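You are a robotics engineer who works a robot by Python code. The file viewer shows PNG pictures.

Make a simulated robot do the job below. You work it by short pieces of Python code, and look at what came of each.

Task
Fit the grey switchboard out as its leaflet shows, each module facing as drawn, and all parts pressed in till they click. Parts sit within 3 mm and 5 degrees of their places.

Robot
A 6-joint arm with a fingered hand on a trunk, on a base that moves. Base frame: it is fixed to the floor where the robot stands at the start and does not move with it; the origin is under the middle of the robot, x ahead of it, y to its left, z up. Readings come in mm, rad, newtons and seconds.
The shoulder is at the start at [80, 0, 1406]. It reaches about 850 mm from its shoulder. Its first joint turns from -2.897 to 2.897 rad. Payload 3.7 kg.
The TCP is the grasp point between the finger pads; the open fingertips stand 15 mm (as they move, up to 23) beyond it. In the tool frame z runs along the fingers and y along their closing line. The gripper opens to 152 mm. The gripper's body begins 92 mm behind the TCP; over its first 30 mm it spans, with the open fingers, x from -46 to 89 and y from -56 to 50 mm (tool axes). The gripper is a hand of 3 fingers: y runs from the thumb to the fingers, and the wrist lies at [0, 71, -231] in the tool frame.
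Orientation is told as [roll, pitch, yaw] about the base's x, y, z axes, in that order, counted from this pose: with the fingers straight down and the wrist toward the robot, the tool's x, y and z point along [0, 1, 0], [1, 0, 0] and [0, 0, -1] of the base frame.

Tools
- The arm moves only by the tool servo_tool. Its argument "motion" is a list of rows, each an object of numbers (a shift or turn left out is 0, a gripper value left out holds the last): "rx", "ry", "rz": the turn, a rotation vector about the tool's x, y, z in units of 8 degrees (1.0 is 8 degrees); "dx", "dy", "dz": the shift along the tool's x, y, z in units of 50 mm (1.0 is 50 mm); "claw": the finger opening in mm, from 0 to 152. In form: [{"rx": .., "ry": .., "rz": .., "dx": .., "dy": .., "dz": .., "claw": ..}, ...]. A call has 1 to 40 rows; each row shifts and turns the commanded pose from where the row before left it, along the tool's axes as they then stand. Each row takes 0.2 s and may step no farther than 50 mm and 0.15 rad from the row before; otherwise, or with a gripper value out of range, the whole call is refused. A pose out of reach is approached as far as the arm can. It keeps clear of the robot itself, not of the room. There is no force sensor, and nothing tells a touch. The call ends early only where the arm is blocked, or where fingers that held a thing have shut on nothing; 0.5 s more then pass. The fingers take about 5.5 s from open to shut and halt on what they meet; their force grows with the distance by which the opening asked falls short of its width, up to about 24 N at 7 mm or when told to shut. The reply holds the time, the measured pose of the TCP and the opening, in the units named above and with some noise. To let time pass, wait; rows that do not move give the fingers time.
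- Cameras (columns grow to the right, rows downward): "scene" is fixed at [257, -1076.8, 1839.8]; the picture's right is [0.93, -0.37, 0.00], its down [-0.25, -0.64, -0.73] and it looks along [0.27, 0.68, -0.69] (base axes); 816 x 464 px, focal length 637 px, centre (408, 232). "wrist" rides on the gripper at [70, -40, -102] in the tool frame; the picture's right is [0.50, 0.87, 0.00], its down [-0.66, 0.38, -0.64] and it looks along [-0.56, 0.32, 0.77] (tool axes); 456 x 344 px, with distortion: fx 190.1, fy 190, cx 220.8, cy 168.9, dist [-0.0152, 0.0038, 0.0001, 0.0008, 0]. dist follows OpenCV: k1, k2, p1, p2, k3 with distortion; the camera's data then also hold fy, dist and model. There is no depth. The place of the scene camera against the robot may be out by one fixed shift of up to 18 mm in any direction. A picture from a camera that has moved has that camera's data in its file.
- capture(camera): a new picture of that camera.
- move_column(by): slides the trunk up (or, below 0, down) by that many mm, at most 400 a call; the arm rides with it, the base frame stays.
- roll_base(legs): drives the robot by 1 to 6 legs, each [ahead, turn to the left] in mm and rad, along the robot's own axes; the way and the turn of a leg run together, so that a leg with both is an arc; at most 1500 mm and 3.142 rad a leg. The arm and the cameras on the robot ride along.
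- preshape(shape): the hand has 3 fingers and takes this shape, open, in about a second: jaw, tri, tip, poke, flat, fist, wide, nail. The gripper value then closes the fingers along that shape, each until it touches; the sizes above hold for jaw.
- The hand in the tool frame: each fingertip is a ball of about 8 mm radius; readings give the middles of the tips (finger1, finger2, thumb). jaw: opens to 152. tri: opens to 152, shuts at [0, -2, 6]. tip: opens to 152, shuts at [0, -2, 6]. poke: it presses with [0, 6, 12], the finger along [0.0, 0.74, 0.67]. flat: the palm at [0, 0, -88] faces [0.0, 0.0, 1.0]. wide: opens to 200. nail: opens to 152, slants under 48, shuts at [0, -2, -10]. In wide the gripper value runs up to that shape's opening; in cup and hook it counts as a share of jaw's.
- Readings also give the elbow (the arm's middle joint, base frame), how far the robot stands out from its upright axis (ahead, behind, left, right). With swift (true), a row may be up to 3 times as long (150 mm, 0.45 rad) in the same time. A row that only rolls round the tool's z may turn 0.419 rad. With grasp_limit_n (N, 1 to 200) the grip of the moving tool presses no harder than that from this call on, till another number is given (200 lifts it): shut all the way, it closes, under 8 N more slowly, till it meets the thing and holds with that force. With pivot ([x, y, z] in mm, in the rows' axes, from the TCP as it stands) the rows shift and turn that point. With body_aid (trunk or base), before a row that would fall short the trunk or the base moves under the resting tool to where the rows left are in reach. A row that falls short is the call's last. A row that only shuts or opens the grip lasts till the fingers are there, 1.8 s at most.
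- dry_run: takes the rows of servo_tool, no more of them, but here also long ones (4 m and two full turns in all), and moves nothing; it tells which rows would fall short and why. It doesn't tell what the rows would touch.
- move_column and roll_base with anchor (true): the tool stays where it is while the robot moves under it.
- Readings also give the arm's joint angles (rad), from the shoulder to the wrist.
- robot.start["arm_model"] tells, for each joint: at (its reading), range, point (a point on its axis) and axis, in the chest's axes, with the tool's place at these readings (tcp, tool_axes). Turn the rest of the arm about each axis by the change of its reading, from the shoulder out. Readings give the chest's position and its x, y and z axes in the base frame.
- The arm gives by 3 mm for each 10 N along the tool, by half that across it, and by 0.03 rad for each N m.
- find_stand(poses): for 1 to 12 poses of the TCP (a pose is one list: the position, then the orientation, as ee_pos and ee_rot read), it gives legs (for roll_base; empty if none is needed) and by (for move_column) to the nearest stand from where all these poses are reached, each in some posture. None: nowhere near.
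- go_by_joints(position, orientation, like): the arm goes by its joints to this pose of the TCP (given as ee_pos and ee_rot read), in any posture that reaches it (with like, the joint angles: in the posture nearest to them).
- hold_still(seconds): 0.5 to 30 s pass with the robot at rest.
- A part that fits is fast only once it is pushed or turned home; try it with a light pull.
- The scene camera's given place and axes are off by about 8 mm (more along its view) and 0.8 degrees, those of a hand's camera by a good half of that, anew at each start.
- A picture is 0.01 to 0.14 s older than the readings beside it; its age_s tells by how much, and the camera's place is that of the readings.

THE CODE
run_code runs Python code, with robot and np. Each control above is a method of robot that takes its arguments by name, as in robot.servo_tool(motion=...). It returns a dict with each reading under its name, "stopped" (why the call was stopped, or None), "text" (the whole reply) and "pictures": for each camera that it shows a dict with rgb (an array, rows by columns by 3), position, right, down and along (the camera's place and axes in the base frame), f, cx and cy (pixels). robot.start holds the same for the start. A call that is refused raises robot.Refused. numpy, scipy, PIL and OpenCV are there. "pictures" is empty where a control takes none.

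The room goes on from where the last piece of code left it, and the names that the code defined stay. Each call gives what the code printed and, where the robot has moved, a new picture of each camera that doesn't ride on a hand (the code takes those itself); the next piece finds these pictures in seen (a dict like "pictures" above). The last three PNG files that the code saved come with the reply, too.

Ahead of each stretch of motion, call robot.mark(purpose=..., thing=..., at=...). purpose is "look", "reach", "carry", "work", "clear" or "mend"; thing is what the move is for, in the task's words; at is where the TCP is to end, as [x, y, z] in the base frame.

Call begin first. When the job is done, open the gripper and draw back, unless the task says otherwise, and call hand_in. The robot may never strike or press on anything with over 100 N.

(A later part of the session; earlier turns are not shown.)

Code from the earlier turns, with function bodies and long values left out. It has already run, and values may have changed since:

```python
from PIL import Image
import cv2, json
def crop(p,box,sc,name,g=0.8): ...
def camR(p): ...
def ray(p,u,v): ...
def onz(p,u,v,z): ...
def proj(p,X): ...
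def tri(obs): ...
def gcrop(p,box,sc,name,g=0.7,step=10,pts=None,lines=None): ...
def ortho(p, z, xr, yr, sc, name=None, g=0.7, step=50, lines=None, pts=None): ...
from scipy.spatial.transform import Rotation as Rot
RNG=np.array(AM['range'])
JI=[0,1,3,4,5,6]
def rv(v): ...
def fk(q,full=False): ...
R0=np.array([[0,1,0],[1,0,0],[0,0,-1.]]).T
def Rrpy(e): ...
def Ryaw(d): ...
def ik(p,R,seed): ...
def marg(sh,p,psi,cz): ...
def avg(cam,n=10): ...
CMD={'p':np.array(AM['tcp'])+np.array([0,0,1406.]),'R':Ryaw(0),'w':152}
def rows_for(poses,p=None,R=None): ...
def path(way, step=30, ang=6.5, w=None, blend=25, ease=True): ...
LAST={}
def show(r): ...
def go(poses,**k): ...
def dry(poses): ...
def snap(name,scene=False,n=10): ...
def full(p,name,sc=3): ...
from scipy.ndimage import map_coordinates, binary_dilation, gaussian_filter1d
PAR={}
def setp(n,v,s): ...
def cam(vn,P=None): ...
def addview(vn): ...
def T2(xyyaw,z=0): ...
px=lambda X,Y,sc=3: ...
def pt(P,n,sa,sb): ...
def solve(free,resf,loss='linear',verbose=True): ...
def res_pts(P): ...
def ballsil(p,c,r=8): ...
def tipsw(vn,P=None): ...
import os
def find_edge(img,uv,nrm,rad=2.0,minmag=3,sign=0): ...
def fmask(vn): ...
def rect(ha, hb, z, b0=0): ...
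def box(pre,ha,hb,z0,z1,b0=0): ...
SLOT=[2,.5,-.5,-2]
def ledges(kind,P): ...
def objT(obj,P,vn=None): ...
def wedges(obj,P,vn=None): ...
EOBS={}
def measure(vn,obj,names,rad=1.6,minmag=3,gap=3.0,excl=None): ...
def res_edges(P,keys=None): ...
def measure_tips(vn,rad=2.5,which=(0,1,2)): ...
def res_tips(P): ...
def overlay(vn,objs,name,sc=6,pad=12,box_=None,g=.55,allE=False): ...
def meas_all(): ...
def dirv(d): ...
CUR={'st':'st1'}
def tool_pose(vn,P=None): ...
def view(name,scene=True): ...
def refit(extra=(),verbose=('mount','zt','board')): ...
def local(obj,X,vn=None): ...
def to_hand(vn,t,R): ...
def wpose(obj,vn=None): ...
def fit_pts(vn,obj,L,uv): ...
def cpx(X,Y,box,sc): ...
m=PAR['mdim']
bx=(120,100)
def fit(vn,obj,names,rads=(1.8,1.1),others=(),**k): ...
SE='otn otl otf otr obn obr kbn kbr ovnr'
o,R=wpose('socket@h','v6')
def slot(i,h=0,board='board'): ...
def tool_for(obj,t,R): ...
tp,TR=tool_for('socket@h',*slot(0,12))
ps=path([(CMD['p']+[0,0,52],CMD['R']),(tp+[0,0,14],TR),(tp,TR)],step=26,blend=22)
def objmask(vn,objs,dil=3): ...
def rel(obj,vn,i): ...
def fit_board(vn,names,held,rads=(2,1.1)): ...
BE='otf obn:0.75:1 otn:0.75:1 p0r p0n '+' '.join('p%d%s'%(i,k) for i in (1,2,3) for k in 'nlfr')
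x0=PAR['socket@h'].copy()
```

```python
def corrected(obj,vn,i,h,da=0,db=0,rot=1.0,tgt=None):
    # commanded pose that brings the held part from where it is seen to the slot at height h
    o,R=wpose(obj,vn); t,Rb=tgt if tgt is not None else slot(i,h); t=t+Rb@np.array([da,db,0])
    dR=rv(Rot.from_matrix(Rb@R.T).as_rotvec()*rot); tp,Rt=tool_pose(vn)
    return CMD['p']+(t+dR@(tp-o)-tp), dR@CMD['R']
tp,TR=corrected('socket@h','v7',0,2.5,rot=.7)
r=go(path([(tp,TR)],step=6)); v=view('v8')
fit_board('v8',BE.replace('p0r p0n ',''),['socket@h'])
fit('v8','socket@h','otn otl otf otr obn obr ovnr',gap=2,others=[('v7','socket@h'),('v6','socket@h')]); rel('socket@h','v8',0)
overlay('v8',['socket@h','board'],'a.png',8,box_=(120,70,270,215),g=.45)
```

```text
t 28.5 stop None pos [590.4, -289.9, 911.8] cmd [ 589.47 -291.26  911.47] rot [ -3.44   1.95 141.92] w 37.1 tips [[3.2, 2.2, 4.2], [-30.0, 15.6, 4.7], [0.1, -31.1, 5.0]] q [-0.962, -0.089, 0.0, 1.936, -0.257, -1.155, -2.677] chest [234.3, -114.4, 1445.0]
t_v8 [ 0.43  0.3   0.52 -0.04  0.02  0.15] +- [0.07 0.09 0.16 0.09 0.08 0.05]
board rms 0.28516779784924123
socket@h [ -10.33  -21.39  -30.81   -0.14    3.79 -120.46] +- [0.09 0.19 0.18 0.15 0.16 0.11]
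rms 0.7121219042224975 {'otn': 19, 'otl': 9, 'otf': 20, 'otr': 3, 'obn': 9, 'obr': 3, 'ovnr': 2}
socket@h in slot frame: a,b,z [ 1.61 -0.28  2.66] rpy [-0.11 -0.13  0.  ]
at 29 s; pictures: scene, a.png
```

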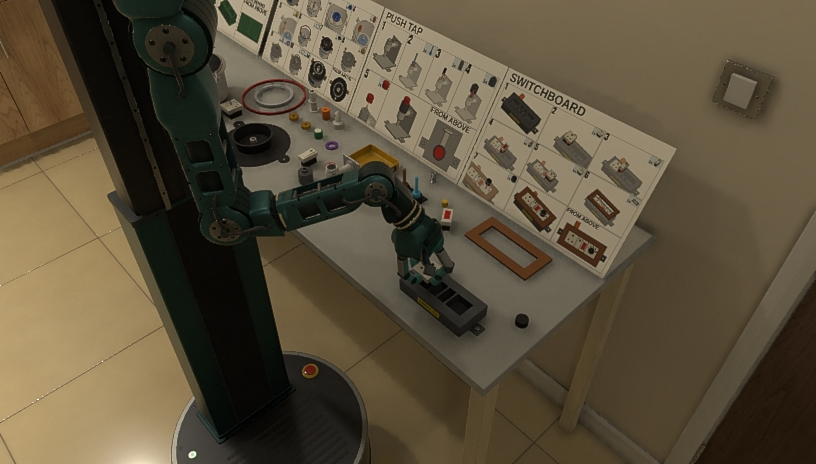

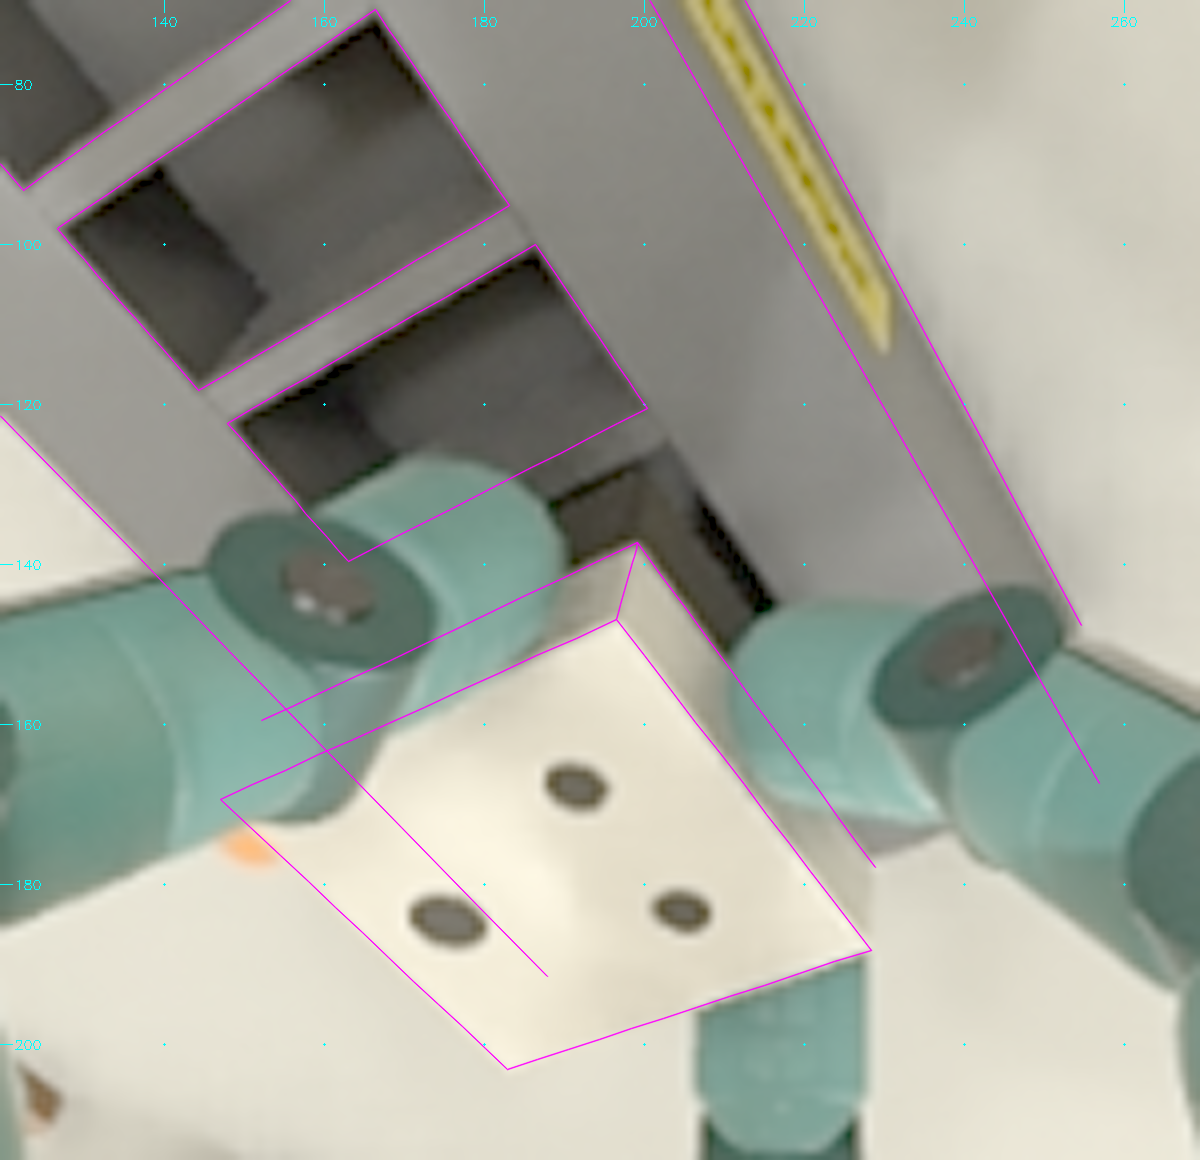

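```python
tp,TR=corrected('socket@h','v8',0,1.3,da=0.2,rot=0)
r=go([(tp,TR,None)]); v=view('v9')
fit_board('v9',BE.replace('p0r p0n ',''),['socket@h'])
fit('v9','socket@h','otn otl otf otr obn obr ovnr',gap=2,others=[('v8','socket@h'),('v6','socket@h')]); rel('socket@h','v9',0)
overlay('v9',['socket@h','board'],'a.png',8,box_=(120,70,270,215),g=.45)
```

```text
t 29.2 stop None pos [589.2, -291.4, 910.2] cmd [ 588.06 -291.52  910.11] rot [ -3.44   1.95 141.92] w 37.0 tips [[3.2, 2.2, 4.2], [-27.7, 15.6, 5.1], [0.1, -31.1, 5.0]] q [-0.958, -0.094, 0.0, 1.93, -0.257, -1.147, -2.677] chest [234.2, -114.4, 1445.0]
t_v9 [ 0.2   1.24 -0.25  0.05  0.06  0.15] +- [0.07 0.09 0.16 0.09 0.08 0.05]
board rms 0.2745173388578
socket@h [ -10.36  -21.44  -30.67    0.01    3.48 -120.4 ] +- [0.09 0.19 0.17 0.14 0.15 0.1 ]
rms 0.51233081436231 {'otn': 20, 'otl': 11, 'otf': 20, 'otr': 3, 'obn': 9, 'obr': 3, 'ovnr': 2}
socket@h in slot frame: a,b,z [ 0.12 -0.23  0.44] rpy [ 0.13 -0.43  0.07]
at 29 s; pictures: scene, a.png
```

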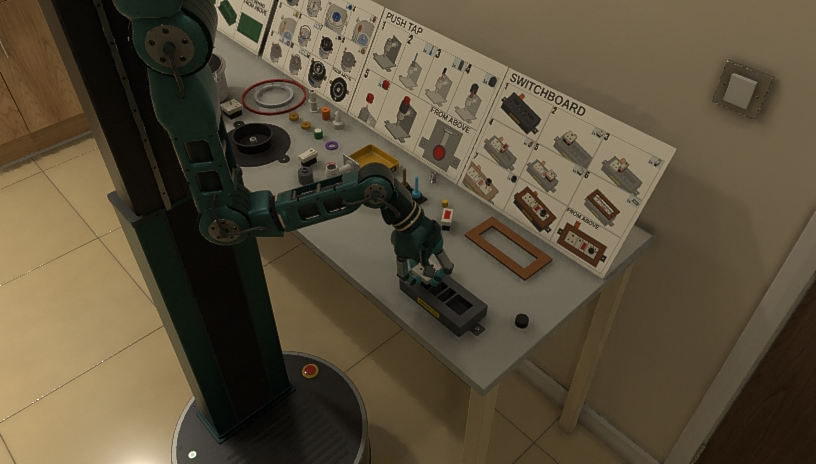

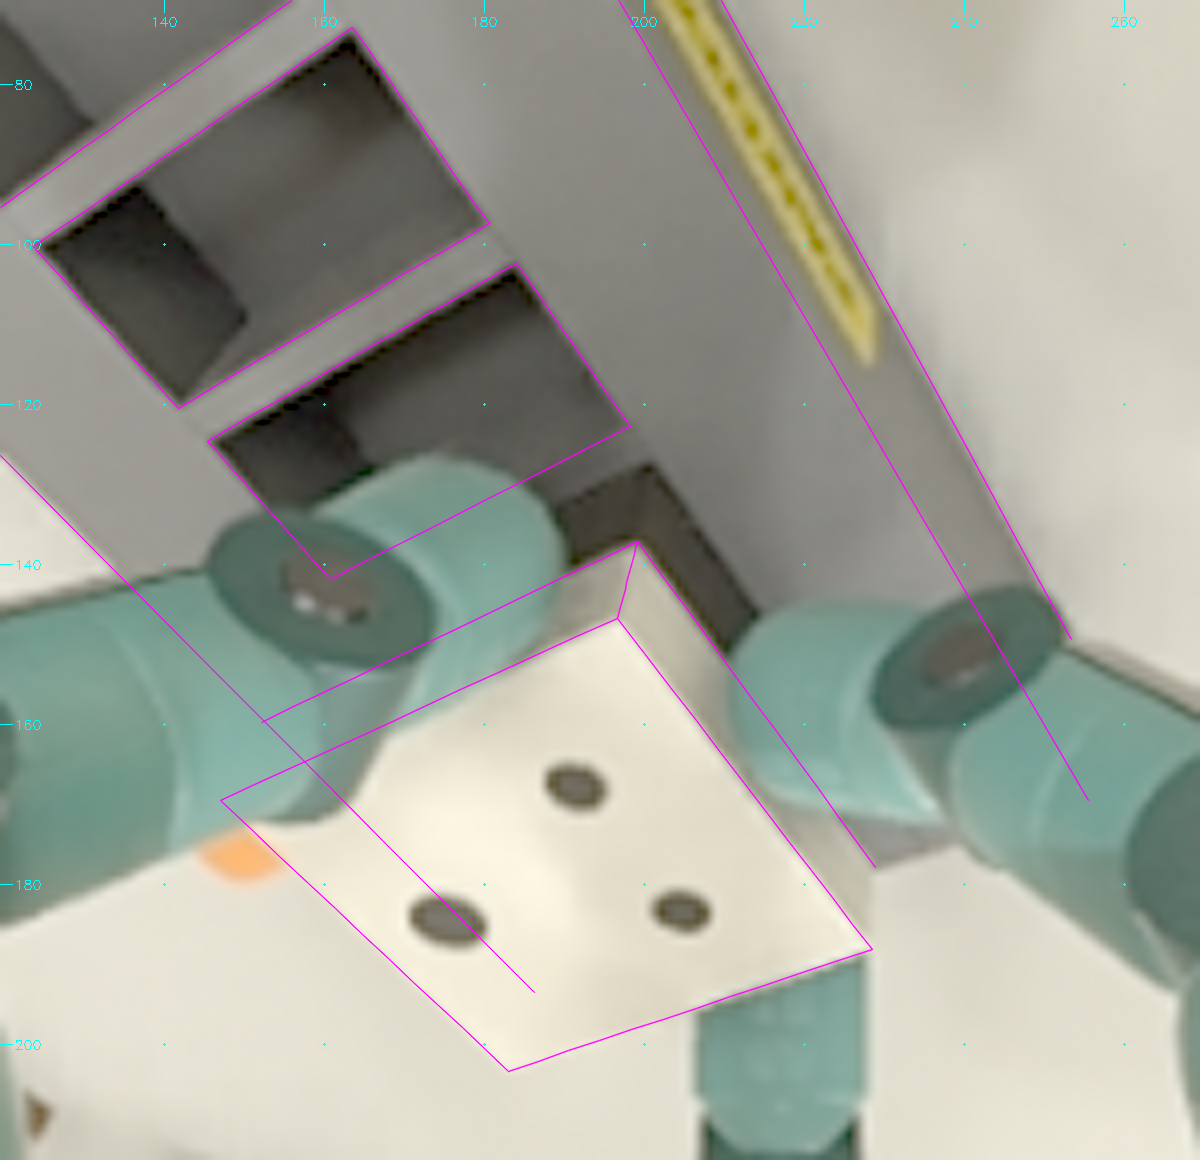

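```python
p=CMD['p'].copy()
r=go([(p+[0,0,-d],CMD['R'],None) for d in (1.5,4,7.5,11,13.5)]); v=view('v10')
fit_board('v10',BE.replace('p0r p0n ',''),['socket@h'])
fit('v10','socket@h','otn otl otf otr obn obr ovnr',gap=2); rel('socket@h','v10',0)
overlay('v10',['socket@h','board'],'a.png',8,box_=(120,70,270,215),g=.45)
```

```text
t 30.7 stop None pos [589.2, -289.9, 897.0] cmd [ 588.06 -291.52  896.61] rot [ -3.67   1.83 141.92] w 37.7 tips [[3.2, 2.2, 4.2], [-27.7, 15.6, 5.1], [0.1, -31.1, 5.0]] q [-0.955, -0.099, 0.0, 1.888, -0.257, -1.1, -2.667] chest [233.9, -114.0, 1445.0]
t_v10 [-0.18 -0.45  0.76 -0.08 -0.06  0.15] +- [0.07 0.08 0.16 0.09 0.07 0.05]
board rms 0.2859062381374007
socket@h [ -10.45  -22.54  -30.19    0.31    1.54 -120.18] +- [0.18 0.56 0.45 0.28 0.41 0.18]
rms 0.5864683450621008 {'otn': 19, 'otl': 10, 'otf': 20, 'otr': 4, 'obn': 8, 'obr': 3, 'ovnr': 3}
socket@h in slot frame: a,b,z [  0.74   0.25 -11.1 ] rpy [ 0.47 -2.58  0.29]
at 31 s; pictures: scene, a.png
```

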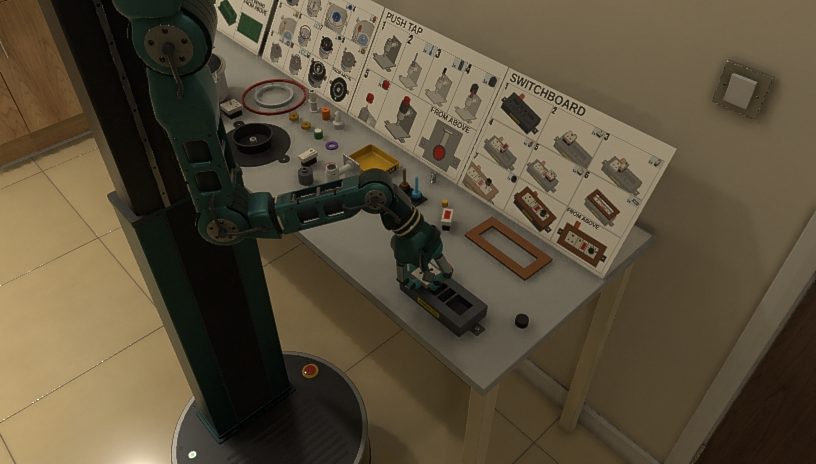

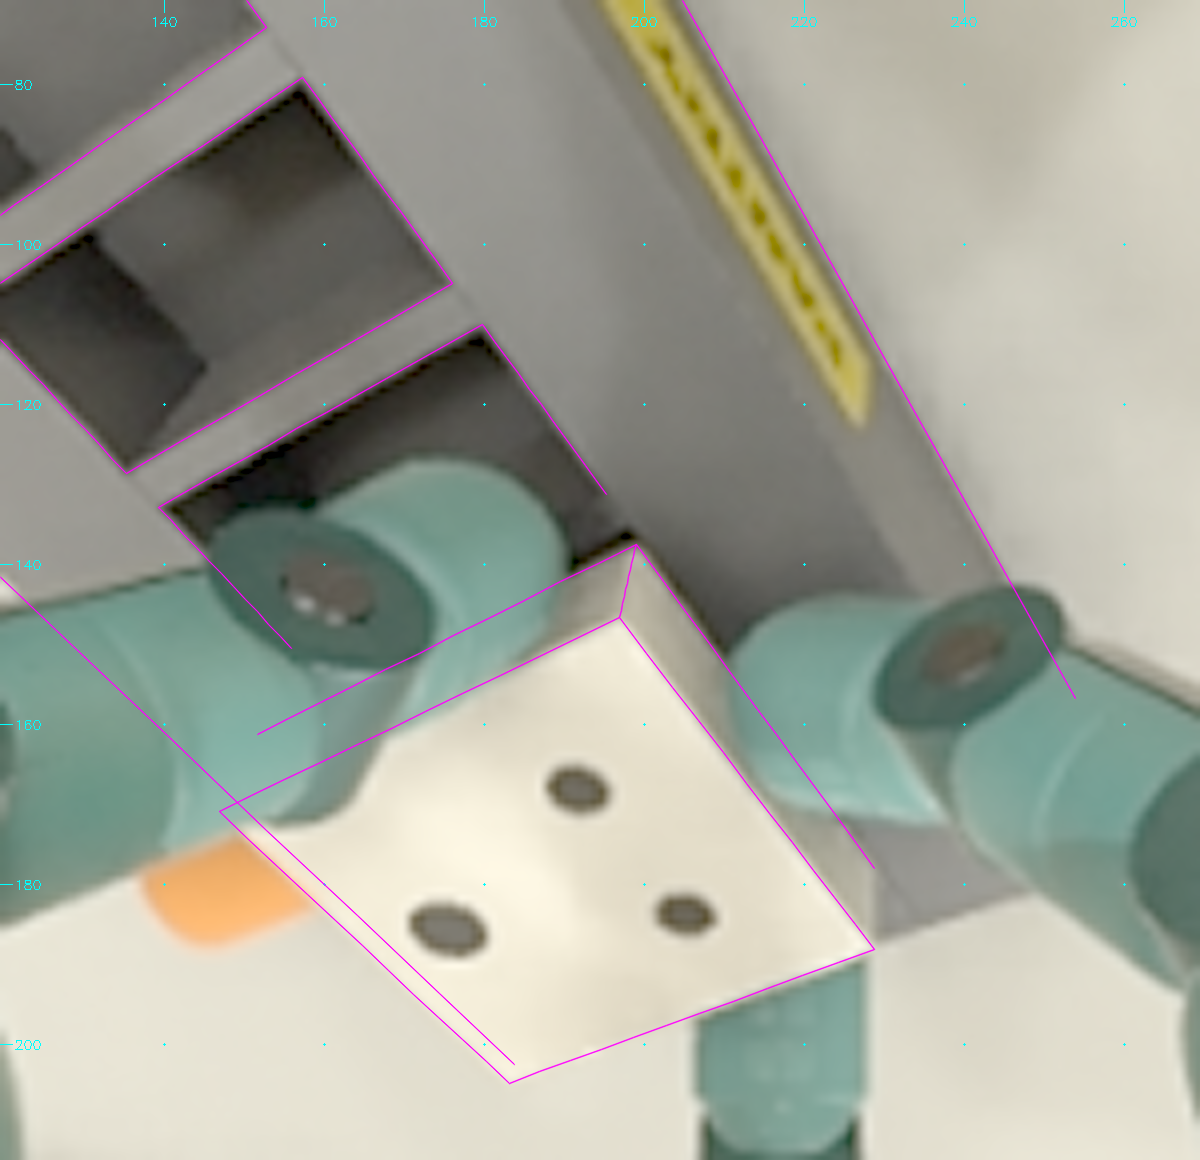

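```python
t,Rb=slot(0); ZB=t[2]; print(ZB)
robot.mark(purpose='work',thing='socket module',at=[t[0],t[1],ZB+11.5+14])
p=CMD['p'].copy()
r=go([(p,CMD['R'],62)])
ps=path([(p+[3,1,22],CMD['R'])],step=12,ease=False)
ps+=[(np.array([t[0]-10,t[1]-4,ZB+40]),Rrpy(np.radians([-1.7,1,141.7])),14),(np.array([t[0]-1,t[1]-1,ZB+40]),Ryaw(141.7),14),(np.array([t[0]-1,t[1]-1,ZB+40]),Ryaw(141.7),13)]
r=go(ps); v=view('v11')
for k in [k for k in EOBS if k[1]=='socket@h' and k[0] in('v10','v7')]: del EOBS[k]
setp('socket@w',np.r_[t+[0,0,-15],0,0,21.7],[5,5,10,5,5,5])
fit_board('v11',BE.replace('p0r p0n ',''),['socket@w'])
overlay('v11',['socket@w','board'],'a.png',8,box_=(130,70,280,215),g=.6)
```

```text
880.5677354644339
t 32.2 stop None pos [590.3, -291.0, 896.2] cmd [ 588.06 -291.52  896.61] rot [ -3.32   1.95 142.04] w 63.2 tips [[34.2, 20.4, 6.2], [-35.9, 21.2, 6.1], [0.3, -38.5, 6.8]] q [-0.955, -0.098, 0.0, 1.883, -0.26, -1.098, -2.667] chest [234.3, -114.3, 1445.0]
t 34.1 stop None pos [612.0, -280.6, 919.8] cmd [ 611.18 -280.15  920.57] rot [ -0.23   0.34 142.04] w 13.7 tips [[8.5, 4.9, 2.6], [-7.5, 4.9, 3.2], [-0.5, -10.7, 3.7]] q [-1.042, 0.005, 0.0, 1.873, -0.333, -1.255, -2.635] chest [234.5, -114.3, 1445.0]
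t_v11 [ 0.66  0.91  0.19 -0.03  0.    0.02] +- [0.08 0.09 0.16 0.1  0.09 0.04]
board rms 0.35891727129458223
at 34 s; pictures: scene, a.png
```

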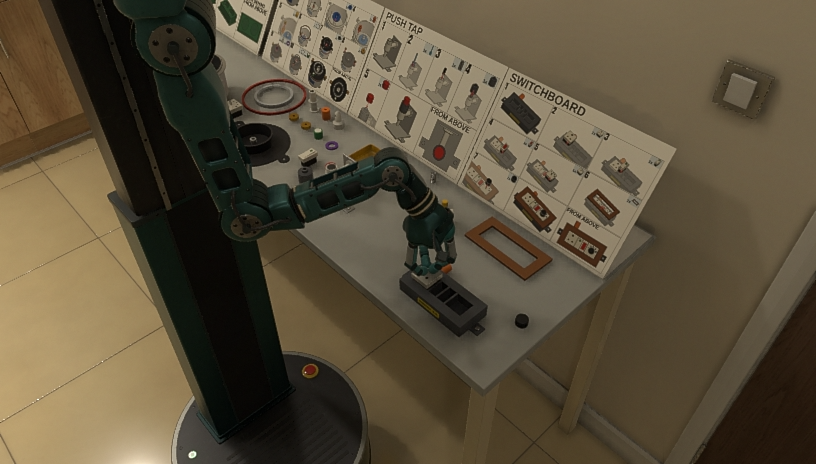

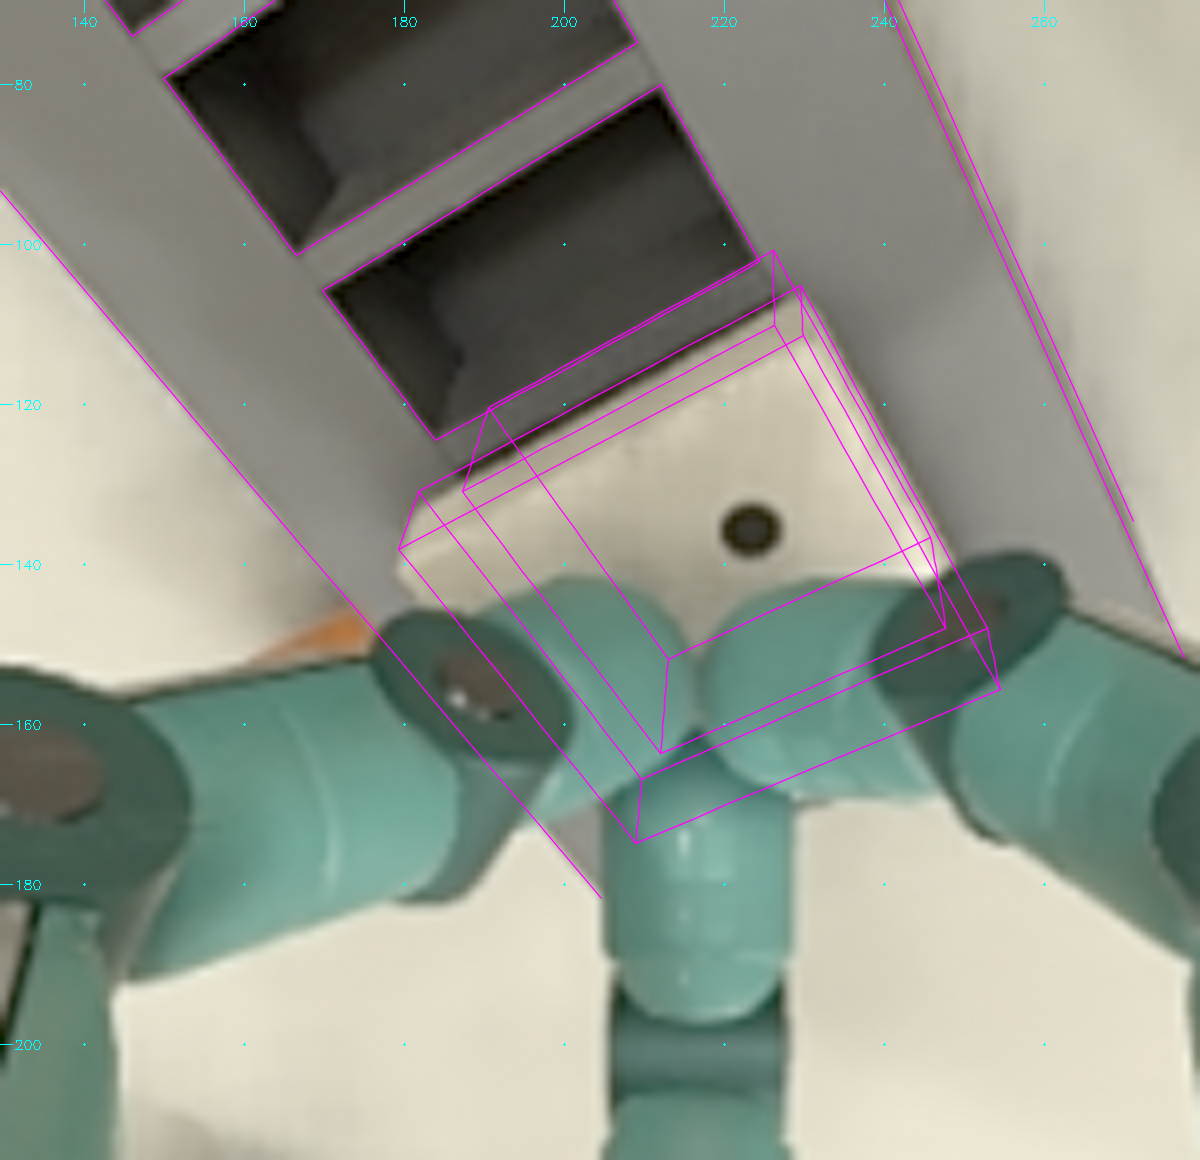

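```python
def down_to(z,step=3.5,**k):
    p=CMD['p'].copy(); n=int(np.ceil(abs(p[2]-z)/step))
    return go([(np.array([p[0],p[1],zz]),CMD['R'],None) for zz in np.linspace(p[2],z,n+1)[1:]],**k)
def tipz(r): return (np.array(r['fingertips'])@Rrpy(r['ee_rot']).T+r['ee_pos'])[:,2]
r=down_to(902); print('tips over board',tipz(r)-ZB,'give',r['ee_pos'][2]-CMD['p'][2])
if r['ee_pos'][2]-CMD['p'][2]<9:
    r=down_to(896,3); print('tips over board',tipz(r)-ZB,'give',r['ee_pos'][2]-CMD['p'][2])
v=view('v12')
PAR['socket@w']=np.r_[t+[0,0,-19.3],0,0,21.7]
fit_board('v12',BE.replace('p0r p0n ',''),['socket@w'])
overlay('v12',['socket@w','board'],'a.png',8,box_=(130,70,280,215),g=.6)
```

```text
t 35.8 stop None pos [612.8, -278.0, 910.0] cmd [ 611.18 -280.15  902.  ] rot [ -0.4    0.8  142.09] w 14.6 tips [[11.6, 6.7, 5.4], [-13.1, 7.1, 6.7], [0.5, -15.1, 5.8]] q [-1.04, 0.0, 0.0, 1.829, -0.337, -1.203, -2.618] chest [231.5, -111.5, 1445.3]
tips over board [23.86 22.73 23.84] give 8.0
t 36.7 stop None pos [612.9, -277.9, 910.2] cmd [ 611.18 -280.15  896.  ] rot [ -0.23   0.86 141.92] w 13.4 tips [[12.1, 7.9, 6.0], [-13.1, 7.1, 6.7], [0.4, -13.7, 6.2]] q [-1.045, 0.007, 0.0, 1.822, -0.346, -1.206, -2.609] chest [229.8, -112.2, 1446.2]
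tips over board [23.47 22.88 23.64] give 14.200000000000045
t_v12 [ 0.45 -1.3  -1.29  0.04  0.03 -0.04] +- [0.07 0.07 0.16 0.1  0.09 0.05]
board rms 0.32047636731099316
at 37 s; pictures: scene, a.png
```

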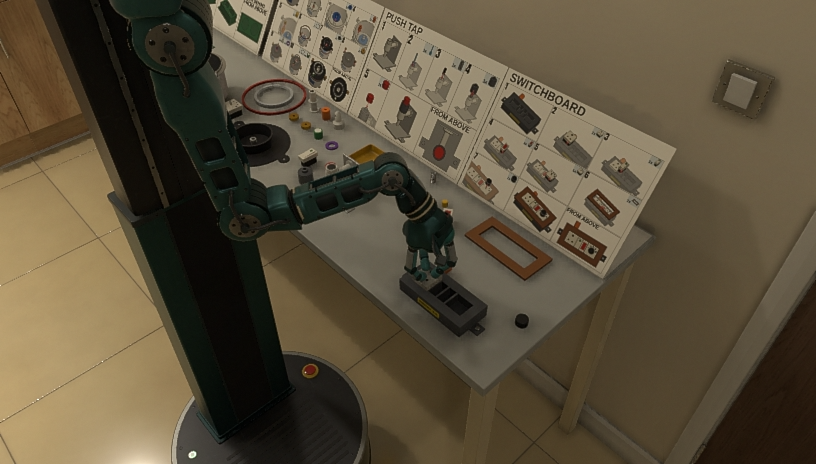

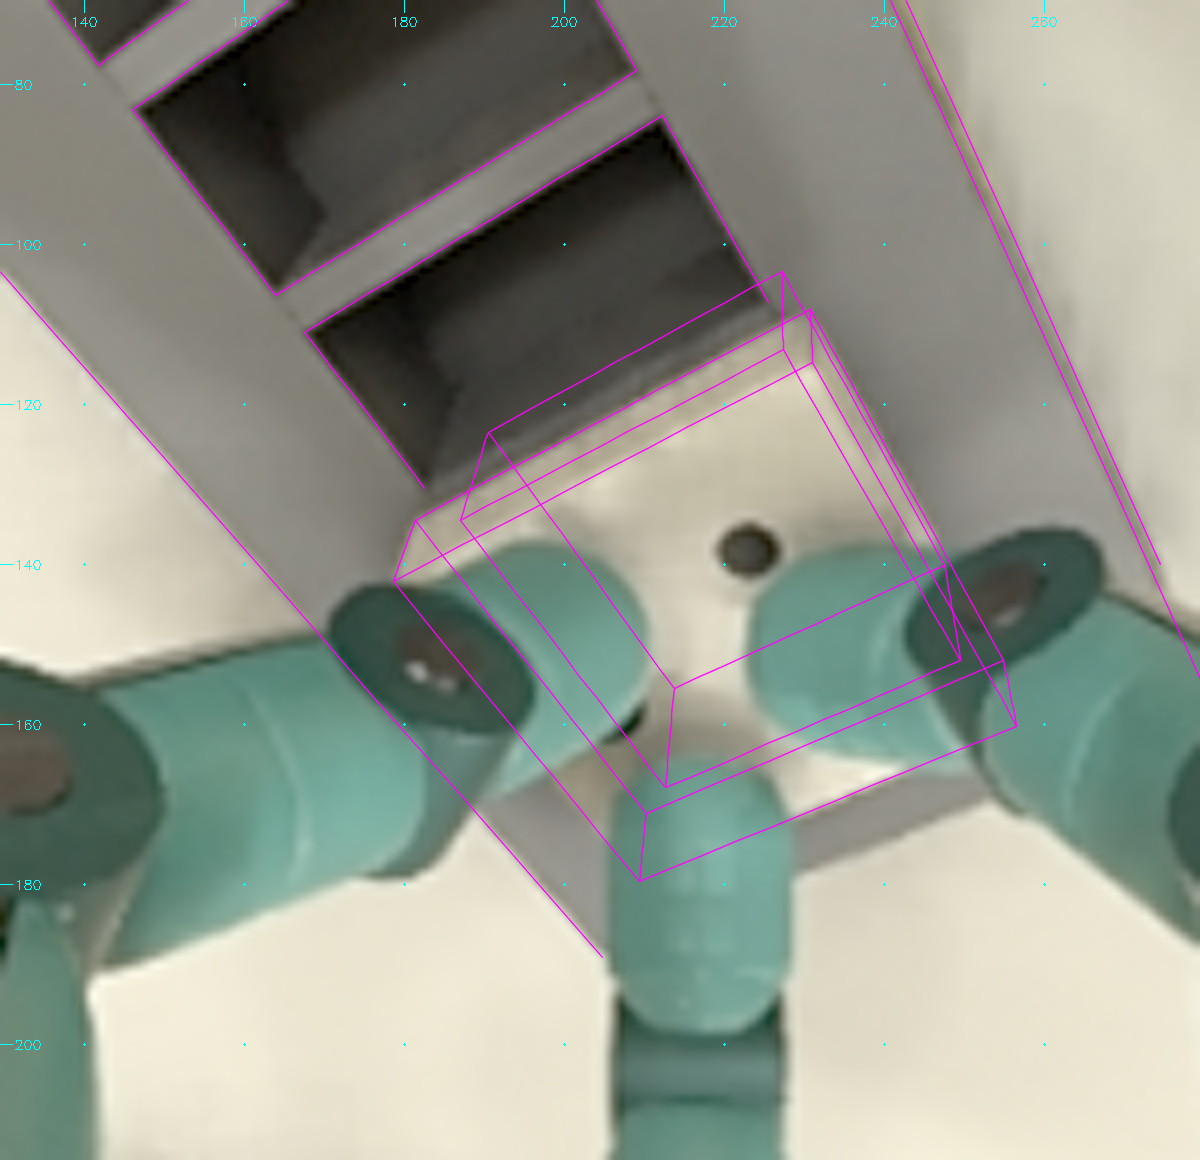

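```python
setp('socket@w',np.r_[t+[0,0,-19.3],0,0,21.7],[2,2,5,.5,.5,2])
fit('v12','socket@w','otn otl otf otr obr ovfr',gap=2); rel('socket@w','v12',0)
x12=PAR['socket@w'].copy()
setp('socket@w',np.r_[t+[0,0,-12],0,-2,21.7],[2,2,5,3,3,2])
fit('v11','socket@w','otn otf otr obr ovfr',gap=2,rads=(2.5,1.1)); rel('socket@w','v11',0); del EOBS[('v11','socket@w')]
setp('socket@w',x12,[2,2,5,.5,.5,2])
# switch, regulator and their neighbours from the calibrated scene picture
Sc=cam('S'); zt=PAR['zt'][0]
q=onz(Sc,307.5,154,zt+31); setp('switch',[q[0],q[1],26],[10,10,10]); 
q=onz(Sc,230.5,104.5,zt+31); setp('reg',[q[0],q[1],21],[10,10,10])
fit('S','switch','otl otf obn obr kbr',rads=(1.3,1)); fit('S','reg','otl otf obn obr kbr kbn otn otr',rads=(1.3,1))
overlay('S',['switch'],'a.png',12,box_=(275,125,385,215),allE=True)
overlay('v2',['switch'],'b.png',10,box_=(370,190,456,300),allE=True)
```

```text
socket@w [ 612.4  -278.47  860.8     0.77   -0.36   21.92] +- [0.23 0.33 0.38 0.31 0.37 0.24]
rms 0.38907948899035494 {'otn': 9, 'otl': 4, 'otf': 2, 'otr': 24, 'obr': 26, 'ovfr': 2}
socket@w in slot frame: a,b,z [  0.46   0.55 -19.77] rpy [ 0.77 -0.36  0.21]
socket@w [ 610.59 -280.66  874.54    2.72   -2.39   22.02] +- [0.76 0.59 0.84 0.5  1.23 0.42]
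rms 0.37927527312977666 {'otn': 16, 'otf': 2, 'otr': 28, 'obr': 27, 'ovfr': 2}
socket@w in slot frame: a,b,z [-2.03 -0.81 -6.03] rpy [ 2.72 -2.39  0.31]
switch [496.75 219.04  19.77] +- [0.39 0.33 1.69]
rms 0.9266405621118581 {'otl': 5, 'otf': 2, 'obn': 2, 'obr': 5, 'kbr': 4}
reg [357.26 512.13  21.8 ] +- [0.28 0.33 1.03]
rms 0.6389372990831501 {'otl': 4, 'otf': 3, 'obn': 3, 'obr': 4, 'kbr': 3, 'kbn': 2, 'otn': 3, 'otr': 4}
at 37 s; pictures: a.png, b.png
```

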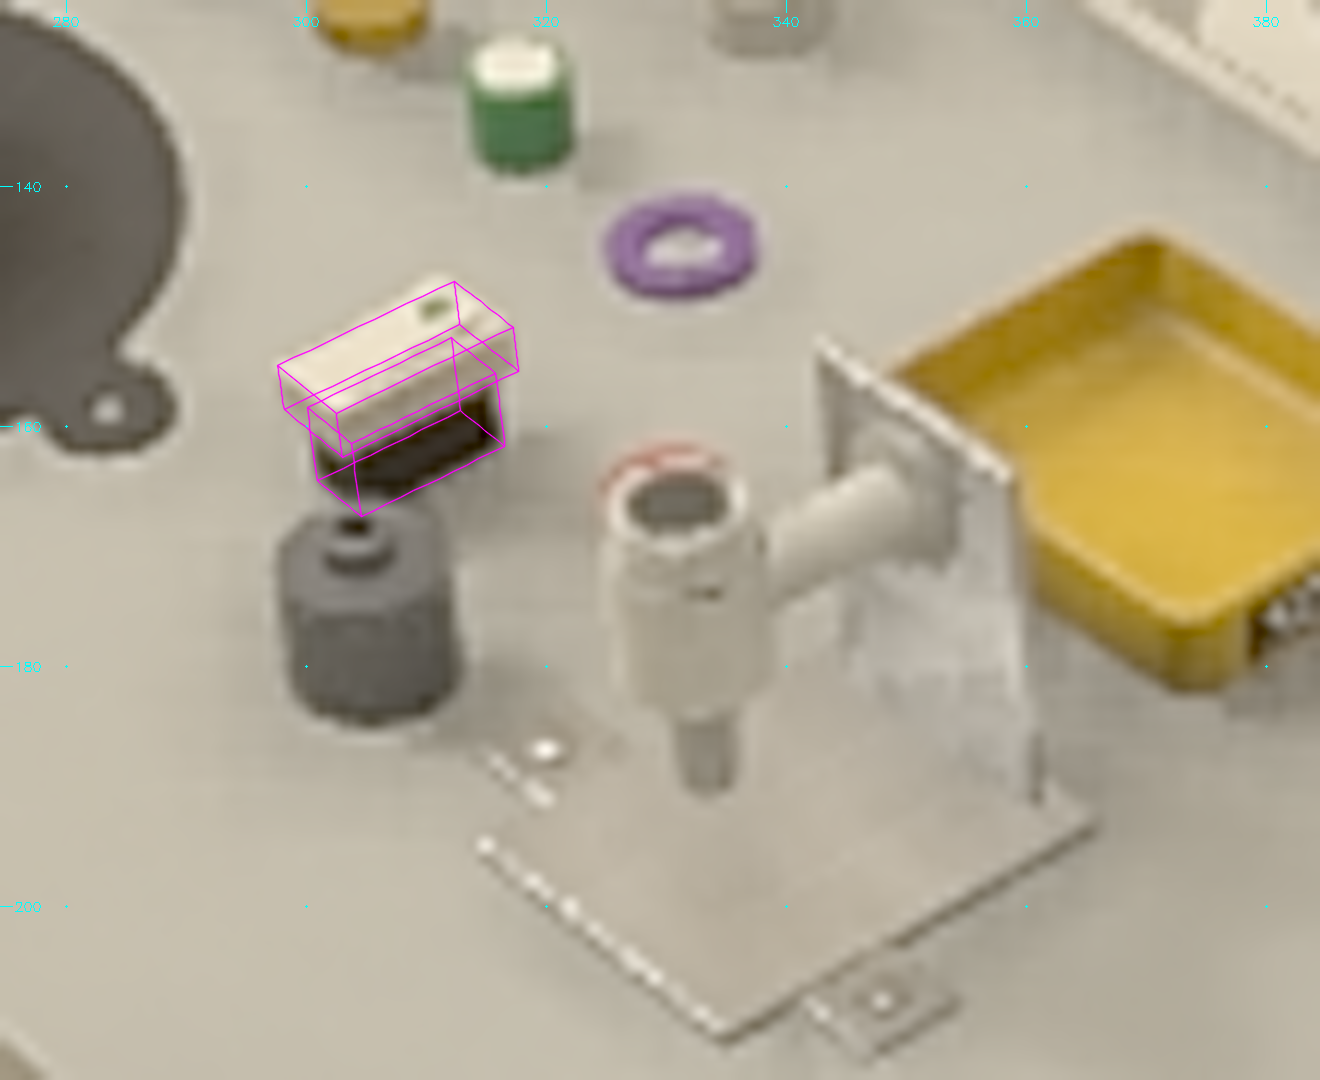

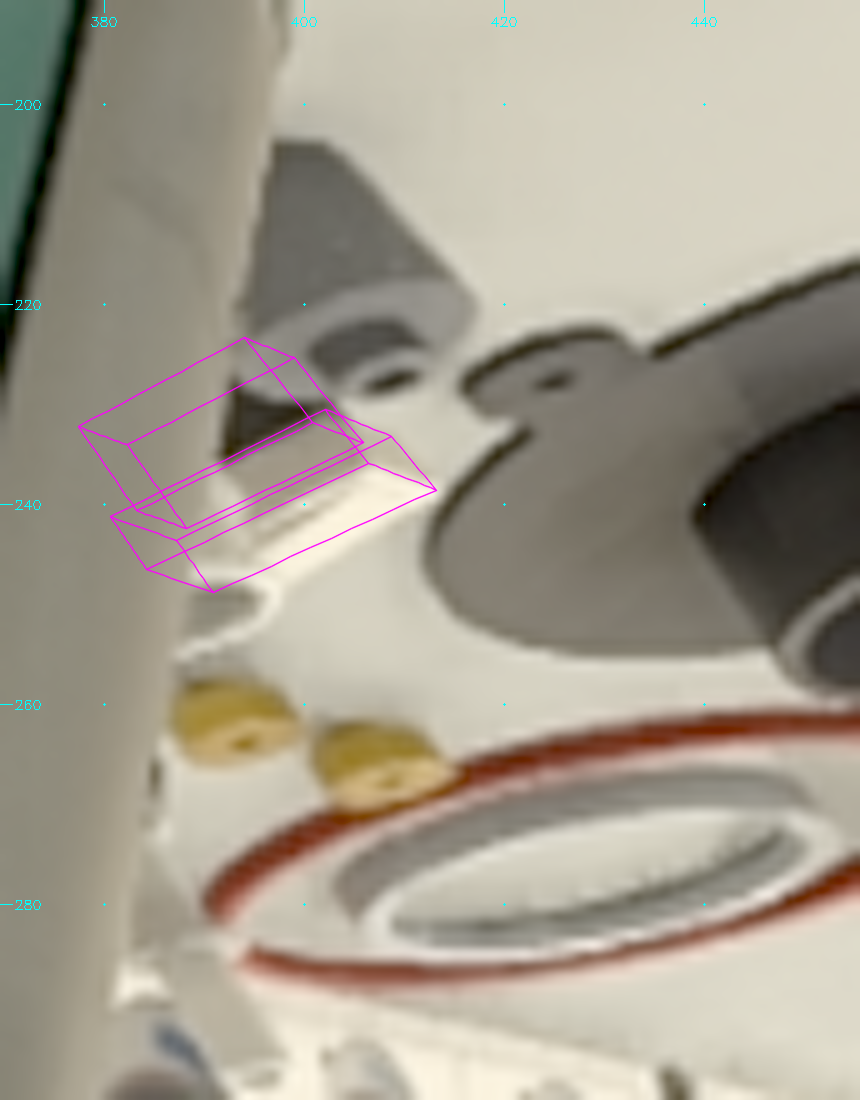

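```python
def multi(items,name,box,sc,g=.6):
    ims=[]
    for vn,objs in items:
        p=cam(vn); L=[proj(p,np.linspace(e[0],e[1],5)) for obj in objs for n,e in wedges(obj,PAR,vn).items() if n in('otn','otr','obn','obr','otl','otf','ovnr')]
        gcrop(p,box,sc,'t.png',g=g,lines=L,step=0); ims.append(np.array(Image.open('t.png')))
    os.remove('t.png'); Image.fromarray(np.hstack(ims)).save(name)
multi([('S_v10',['socket@w']),('S_v11',['socket@w']),('S_v12',['socket@w'])],'a.png',(405,255,450,300),12)
Sc=cam('S')
print('tap plate top corners',tri([(Sc,343,153),(cam('v3'),*px(898,778))]),tri([(Sc,358.5,164),(cam('v3'),*px(845,712))]))
print('tap top',tri([(Sc,331,166.3),(cam('v2'),389.5,251.5)]))
print('grey top',tri([(Sc,304,168.3),(cam('v2'),408.7,227.7)]))
print('switch corner',tri([(Sc,297.5,155),(cam('v2'),412.7,238.3)]), objT('switch',PAR)([-22.3,10.7,30.8]))
print('green',onz(Sc,318,136,zt),'purple',onz(Sc,331.3,145.5,zt),'red',tri([(Sc,330,166),(cam('v3'),*px(890,690))]))
print('lid centre',onz(Sc,254,145,zt))
```

```text
tap plate top corners (array([561.25, 116.21, 934.78]), [np.float64(0.9632139602646651), np.float64(0.9632139602647122)]) (array([584.08,  72.84, 923.21]), [np.float64(4.037143884187205), np.float64(4.0371438841873095)])
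tap top (array([515.76,  59.55, 949.69]), [np.float64(1.0450534520429808), np.float64(1.0450534520430275)])
grey top (array([471.47, 153.52, 888.38]), [np.float64(0.11107437408303805), np.float64(0.11107437408318743)])
switch corner (array([472.2 , 223.63, 878.82]), [np.float64(0.15150046801258246), np.float64(0.1515004680124695)]) [472.15 221.57 880.26]
green [550.45 324.22 849.46] purple [571.43 270.4  849.46] red (array([540.81, 180.25, 851.33]), [np.float64(3.738595891753459), np.float64(3.738595891753396)])
lid centre [382.89 346.21 849.46]
at 37 s; pictures: a.png
```

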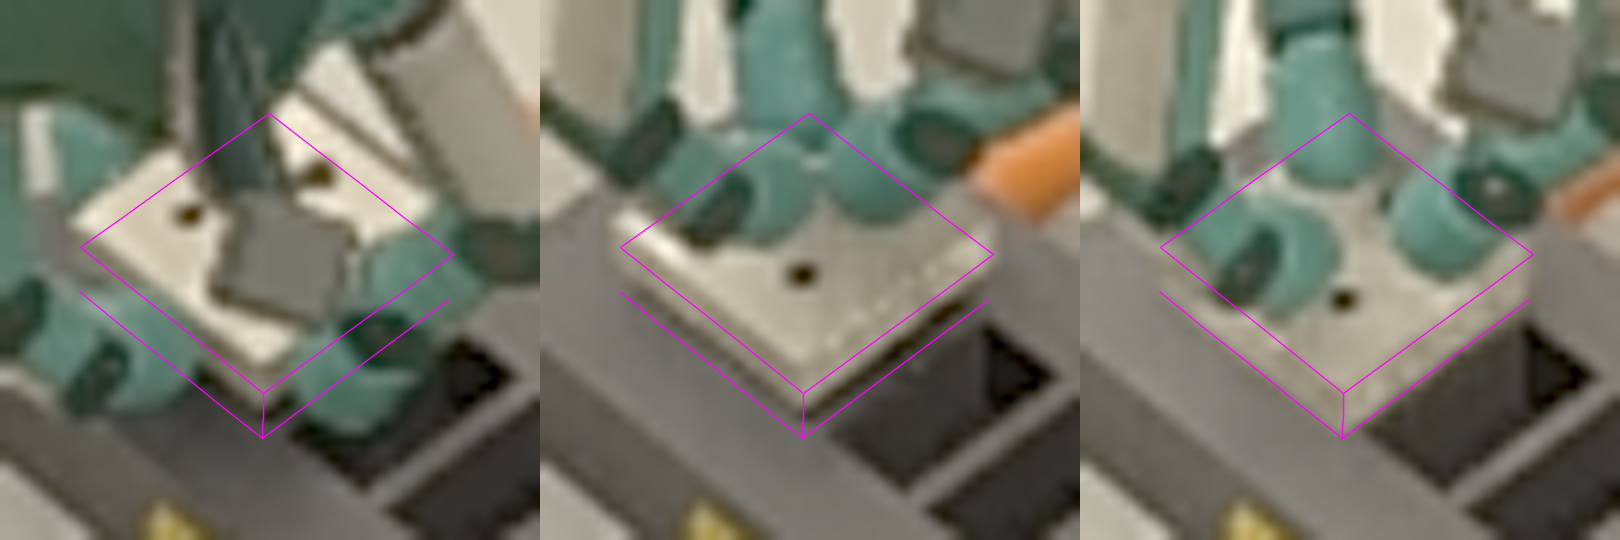

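```python
def chk(poses,seed=None,pr=True):
    r=LAST['r']; cp=np.array(r['chest position']); CA=np.array(r['chest axes']); q=np.array(seed if seed is not None else r['joint angles']); out=[]
    for p,R,w in poses:
        q,e=ik(CA@(p-cp),CA@R,q); m=np.minimum(q-RNG[:,0],RNG[:,1]-q)[JI]; out.append('%d:%d%s'%(m.argmin()+1,np.degrees(m.min()),'' if e<1 else '!'))
    if pr: print(' '.join(out))
    return q
sw=PAR['switch']; g=np.array([sw[0],sw[1]+1,880.5])-10*dirv(sw[2])
ps=path([((611,-280,935),141.7),((560,-150,975),152),((452,85,985),160),(g+[-6,-12,72],144)],step=34,blend=30)
ps=[(p,R,52 if i>=2 else None) for i,(p,R,w) in enumerate(ps)]
chk(ps+[(g,Ryaw(140),None)]); dry(ps+[(g,Ryaw(140),None)])
```

```text
6:21 6:20 6:22 6:24 3:24 3:21 3:20 5:19 5:15 5:12 5:9 5:6 5:4 5:3 5:3 5:4 5:5 5:6 5:21
19 would fall short: row 14, 15, 16, 17, 18, 19 (row 14: the arm would meet the robot's body; short by 30.0 mm and 0.017 rad; no clear posture reaches the last pose from here; it does with the base -100.0 mm ahead and 0.0 to the left; it does with the tool turned by [0.524, 0.052, 0.0] rad about the base axes; with body_aid the robot looks for a place from which the rows are in reach)
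fingertips at the last pose, as now bent (base frame): [[474.0, 212.0, 873.0], [490.0, 231.0, 873.0], [498.0, 207.0, 873.0]]
at 37 s; pictures: scene
```

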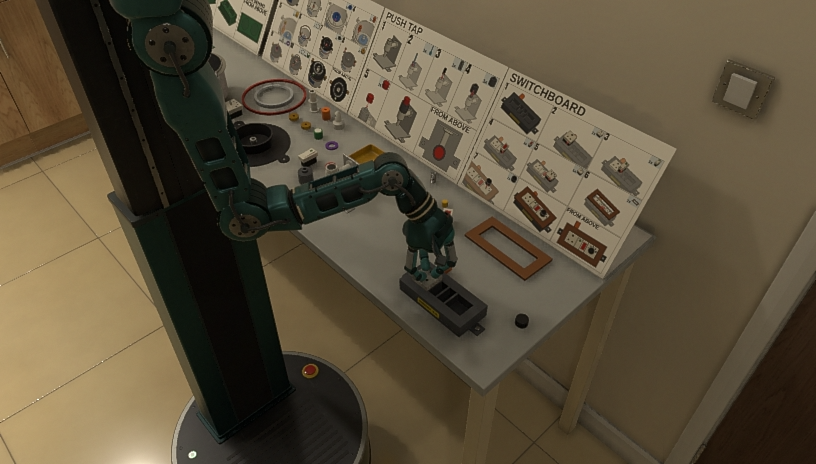

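```python
robot.mark(purpose='reach',thing='switch module',at=g.tolist())
ps=path([((611,-280,940),141.7),((595,-245,972),144)],step=24,blend=20)
ps=[(p,R,52 if i>=3 else None) for i,(p,R,w) in enumerate(ps)]
r=go(ps); v=view('v13')
r=robot.roll_base(legs=[[-30,0.26]]); 
CMD['p']=np.array(r['ee_pos']); CMD['R']=Rrpy(r['ee_rot']); show(r); print(r['robot x, y, heading'])
setp('st2',[0,0,0,0],[1.5,1.5,.5,.15]); CUR['st']='st2'; v=view('v14')
ps=path([((470,75,982),158),(g+[-4,-10,70],143)],step=34,blend=30)
chk(ps+[(g,Ryaw(140),None)]); dry(ps+[(g,Ryaw(140),None)])
multi([('S_v14',['socket@w']),('S_v14',[])],'a.png',(405,255,450,300),12)
```

```text
t 38.3 stop None pos [595.7, -242.8, 973.4] cmd [ 595. -245.  972.] rot [  0.23   0.   143.98] w 51.6 tips [[28.3, 17.4, 5.2], [-28.9, 16.8, 5.9], [-0.3, -34.0, 5.8]] q [-1.159, -0.009, 0.0, 2.094, -0.368, -1.484, -2.641] chest [233.4, -114.6, 1446.4]
t 40.0 stop None pos [601.2, -118.6, 972.8] cmd [ 601.2 -118.6  972.8] rot [  0.29   0.   158.88] w 51.6 tips [[28.3, 17.4, 5.2], [-28.9, 16.8, 5.9], [-0.3, -34.0, 5.8]] q [-1.159, -0.009, 0.0, 2.096, -0.367, -1.485, -2.641] chest [218.2, -88.1, 1445.6]
[220.5, -91.5, -0.943]
6:22 3:24 5:22 5:19 5:16 5:12 5:8 5:5 5:4 5:3 5:3 5:3 5:4 5:15
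14 every row is in reach
fingertips at the last pose, as now bent (base frame): [[456.0, 204.0, 874.0], [493.0, 249.0, 874.0], [514.0, 194.0, 874.0]]
at 40 s; pictures: scene, a.png
```

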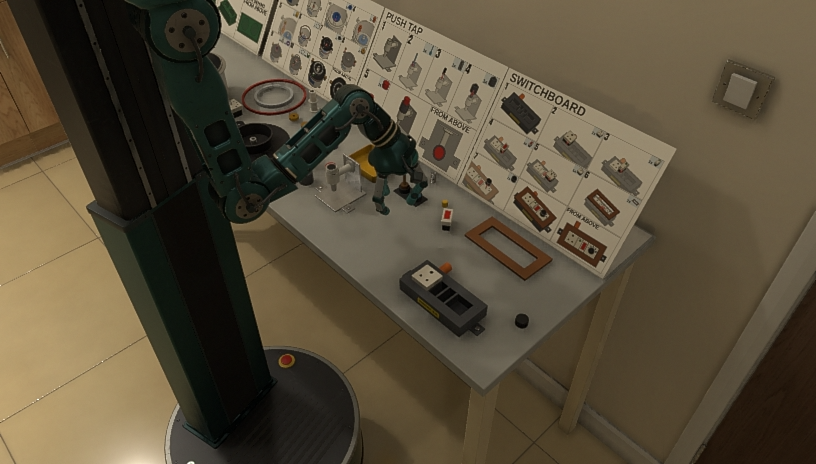

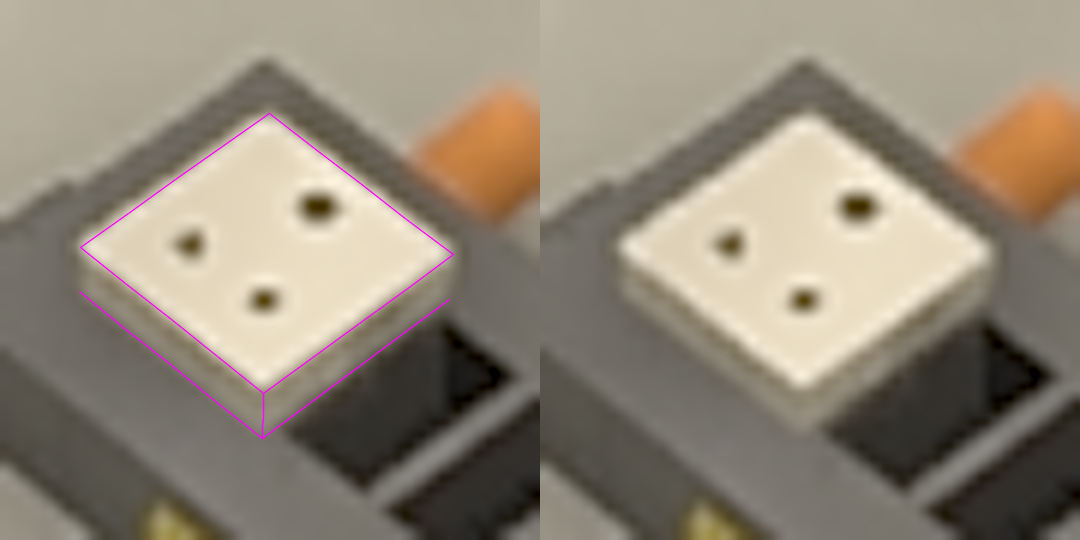

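```python
r=go(ps); v=view('v15')
overlay('v15',['switch'],'a.png',12,box_=(165,85,265,165),g=.8); full(v,'b.png')
```

```text
t 43.1 stop None pos [483.9, 205.6, 949.3] cmd [483.34 206.66 950.5 ] rot [ -0.11   0.06 143.12] w 51.6 tips [[28.3, 17.4, 5.2], [-28.9, 16.8, 5.9], [-0.3, -34.0, 5.8]] q [-2.129, 0.414, 0.0, 1.41, -0.726, -1.932, -1.536] chest [219.2, -88.3, 1445.0]
at 43 s; pictures: scene, a.png, b.png
```

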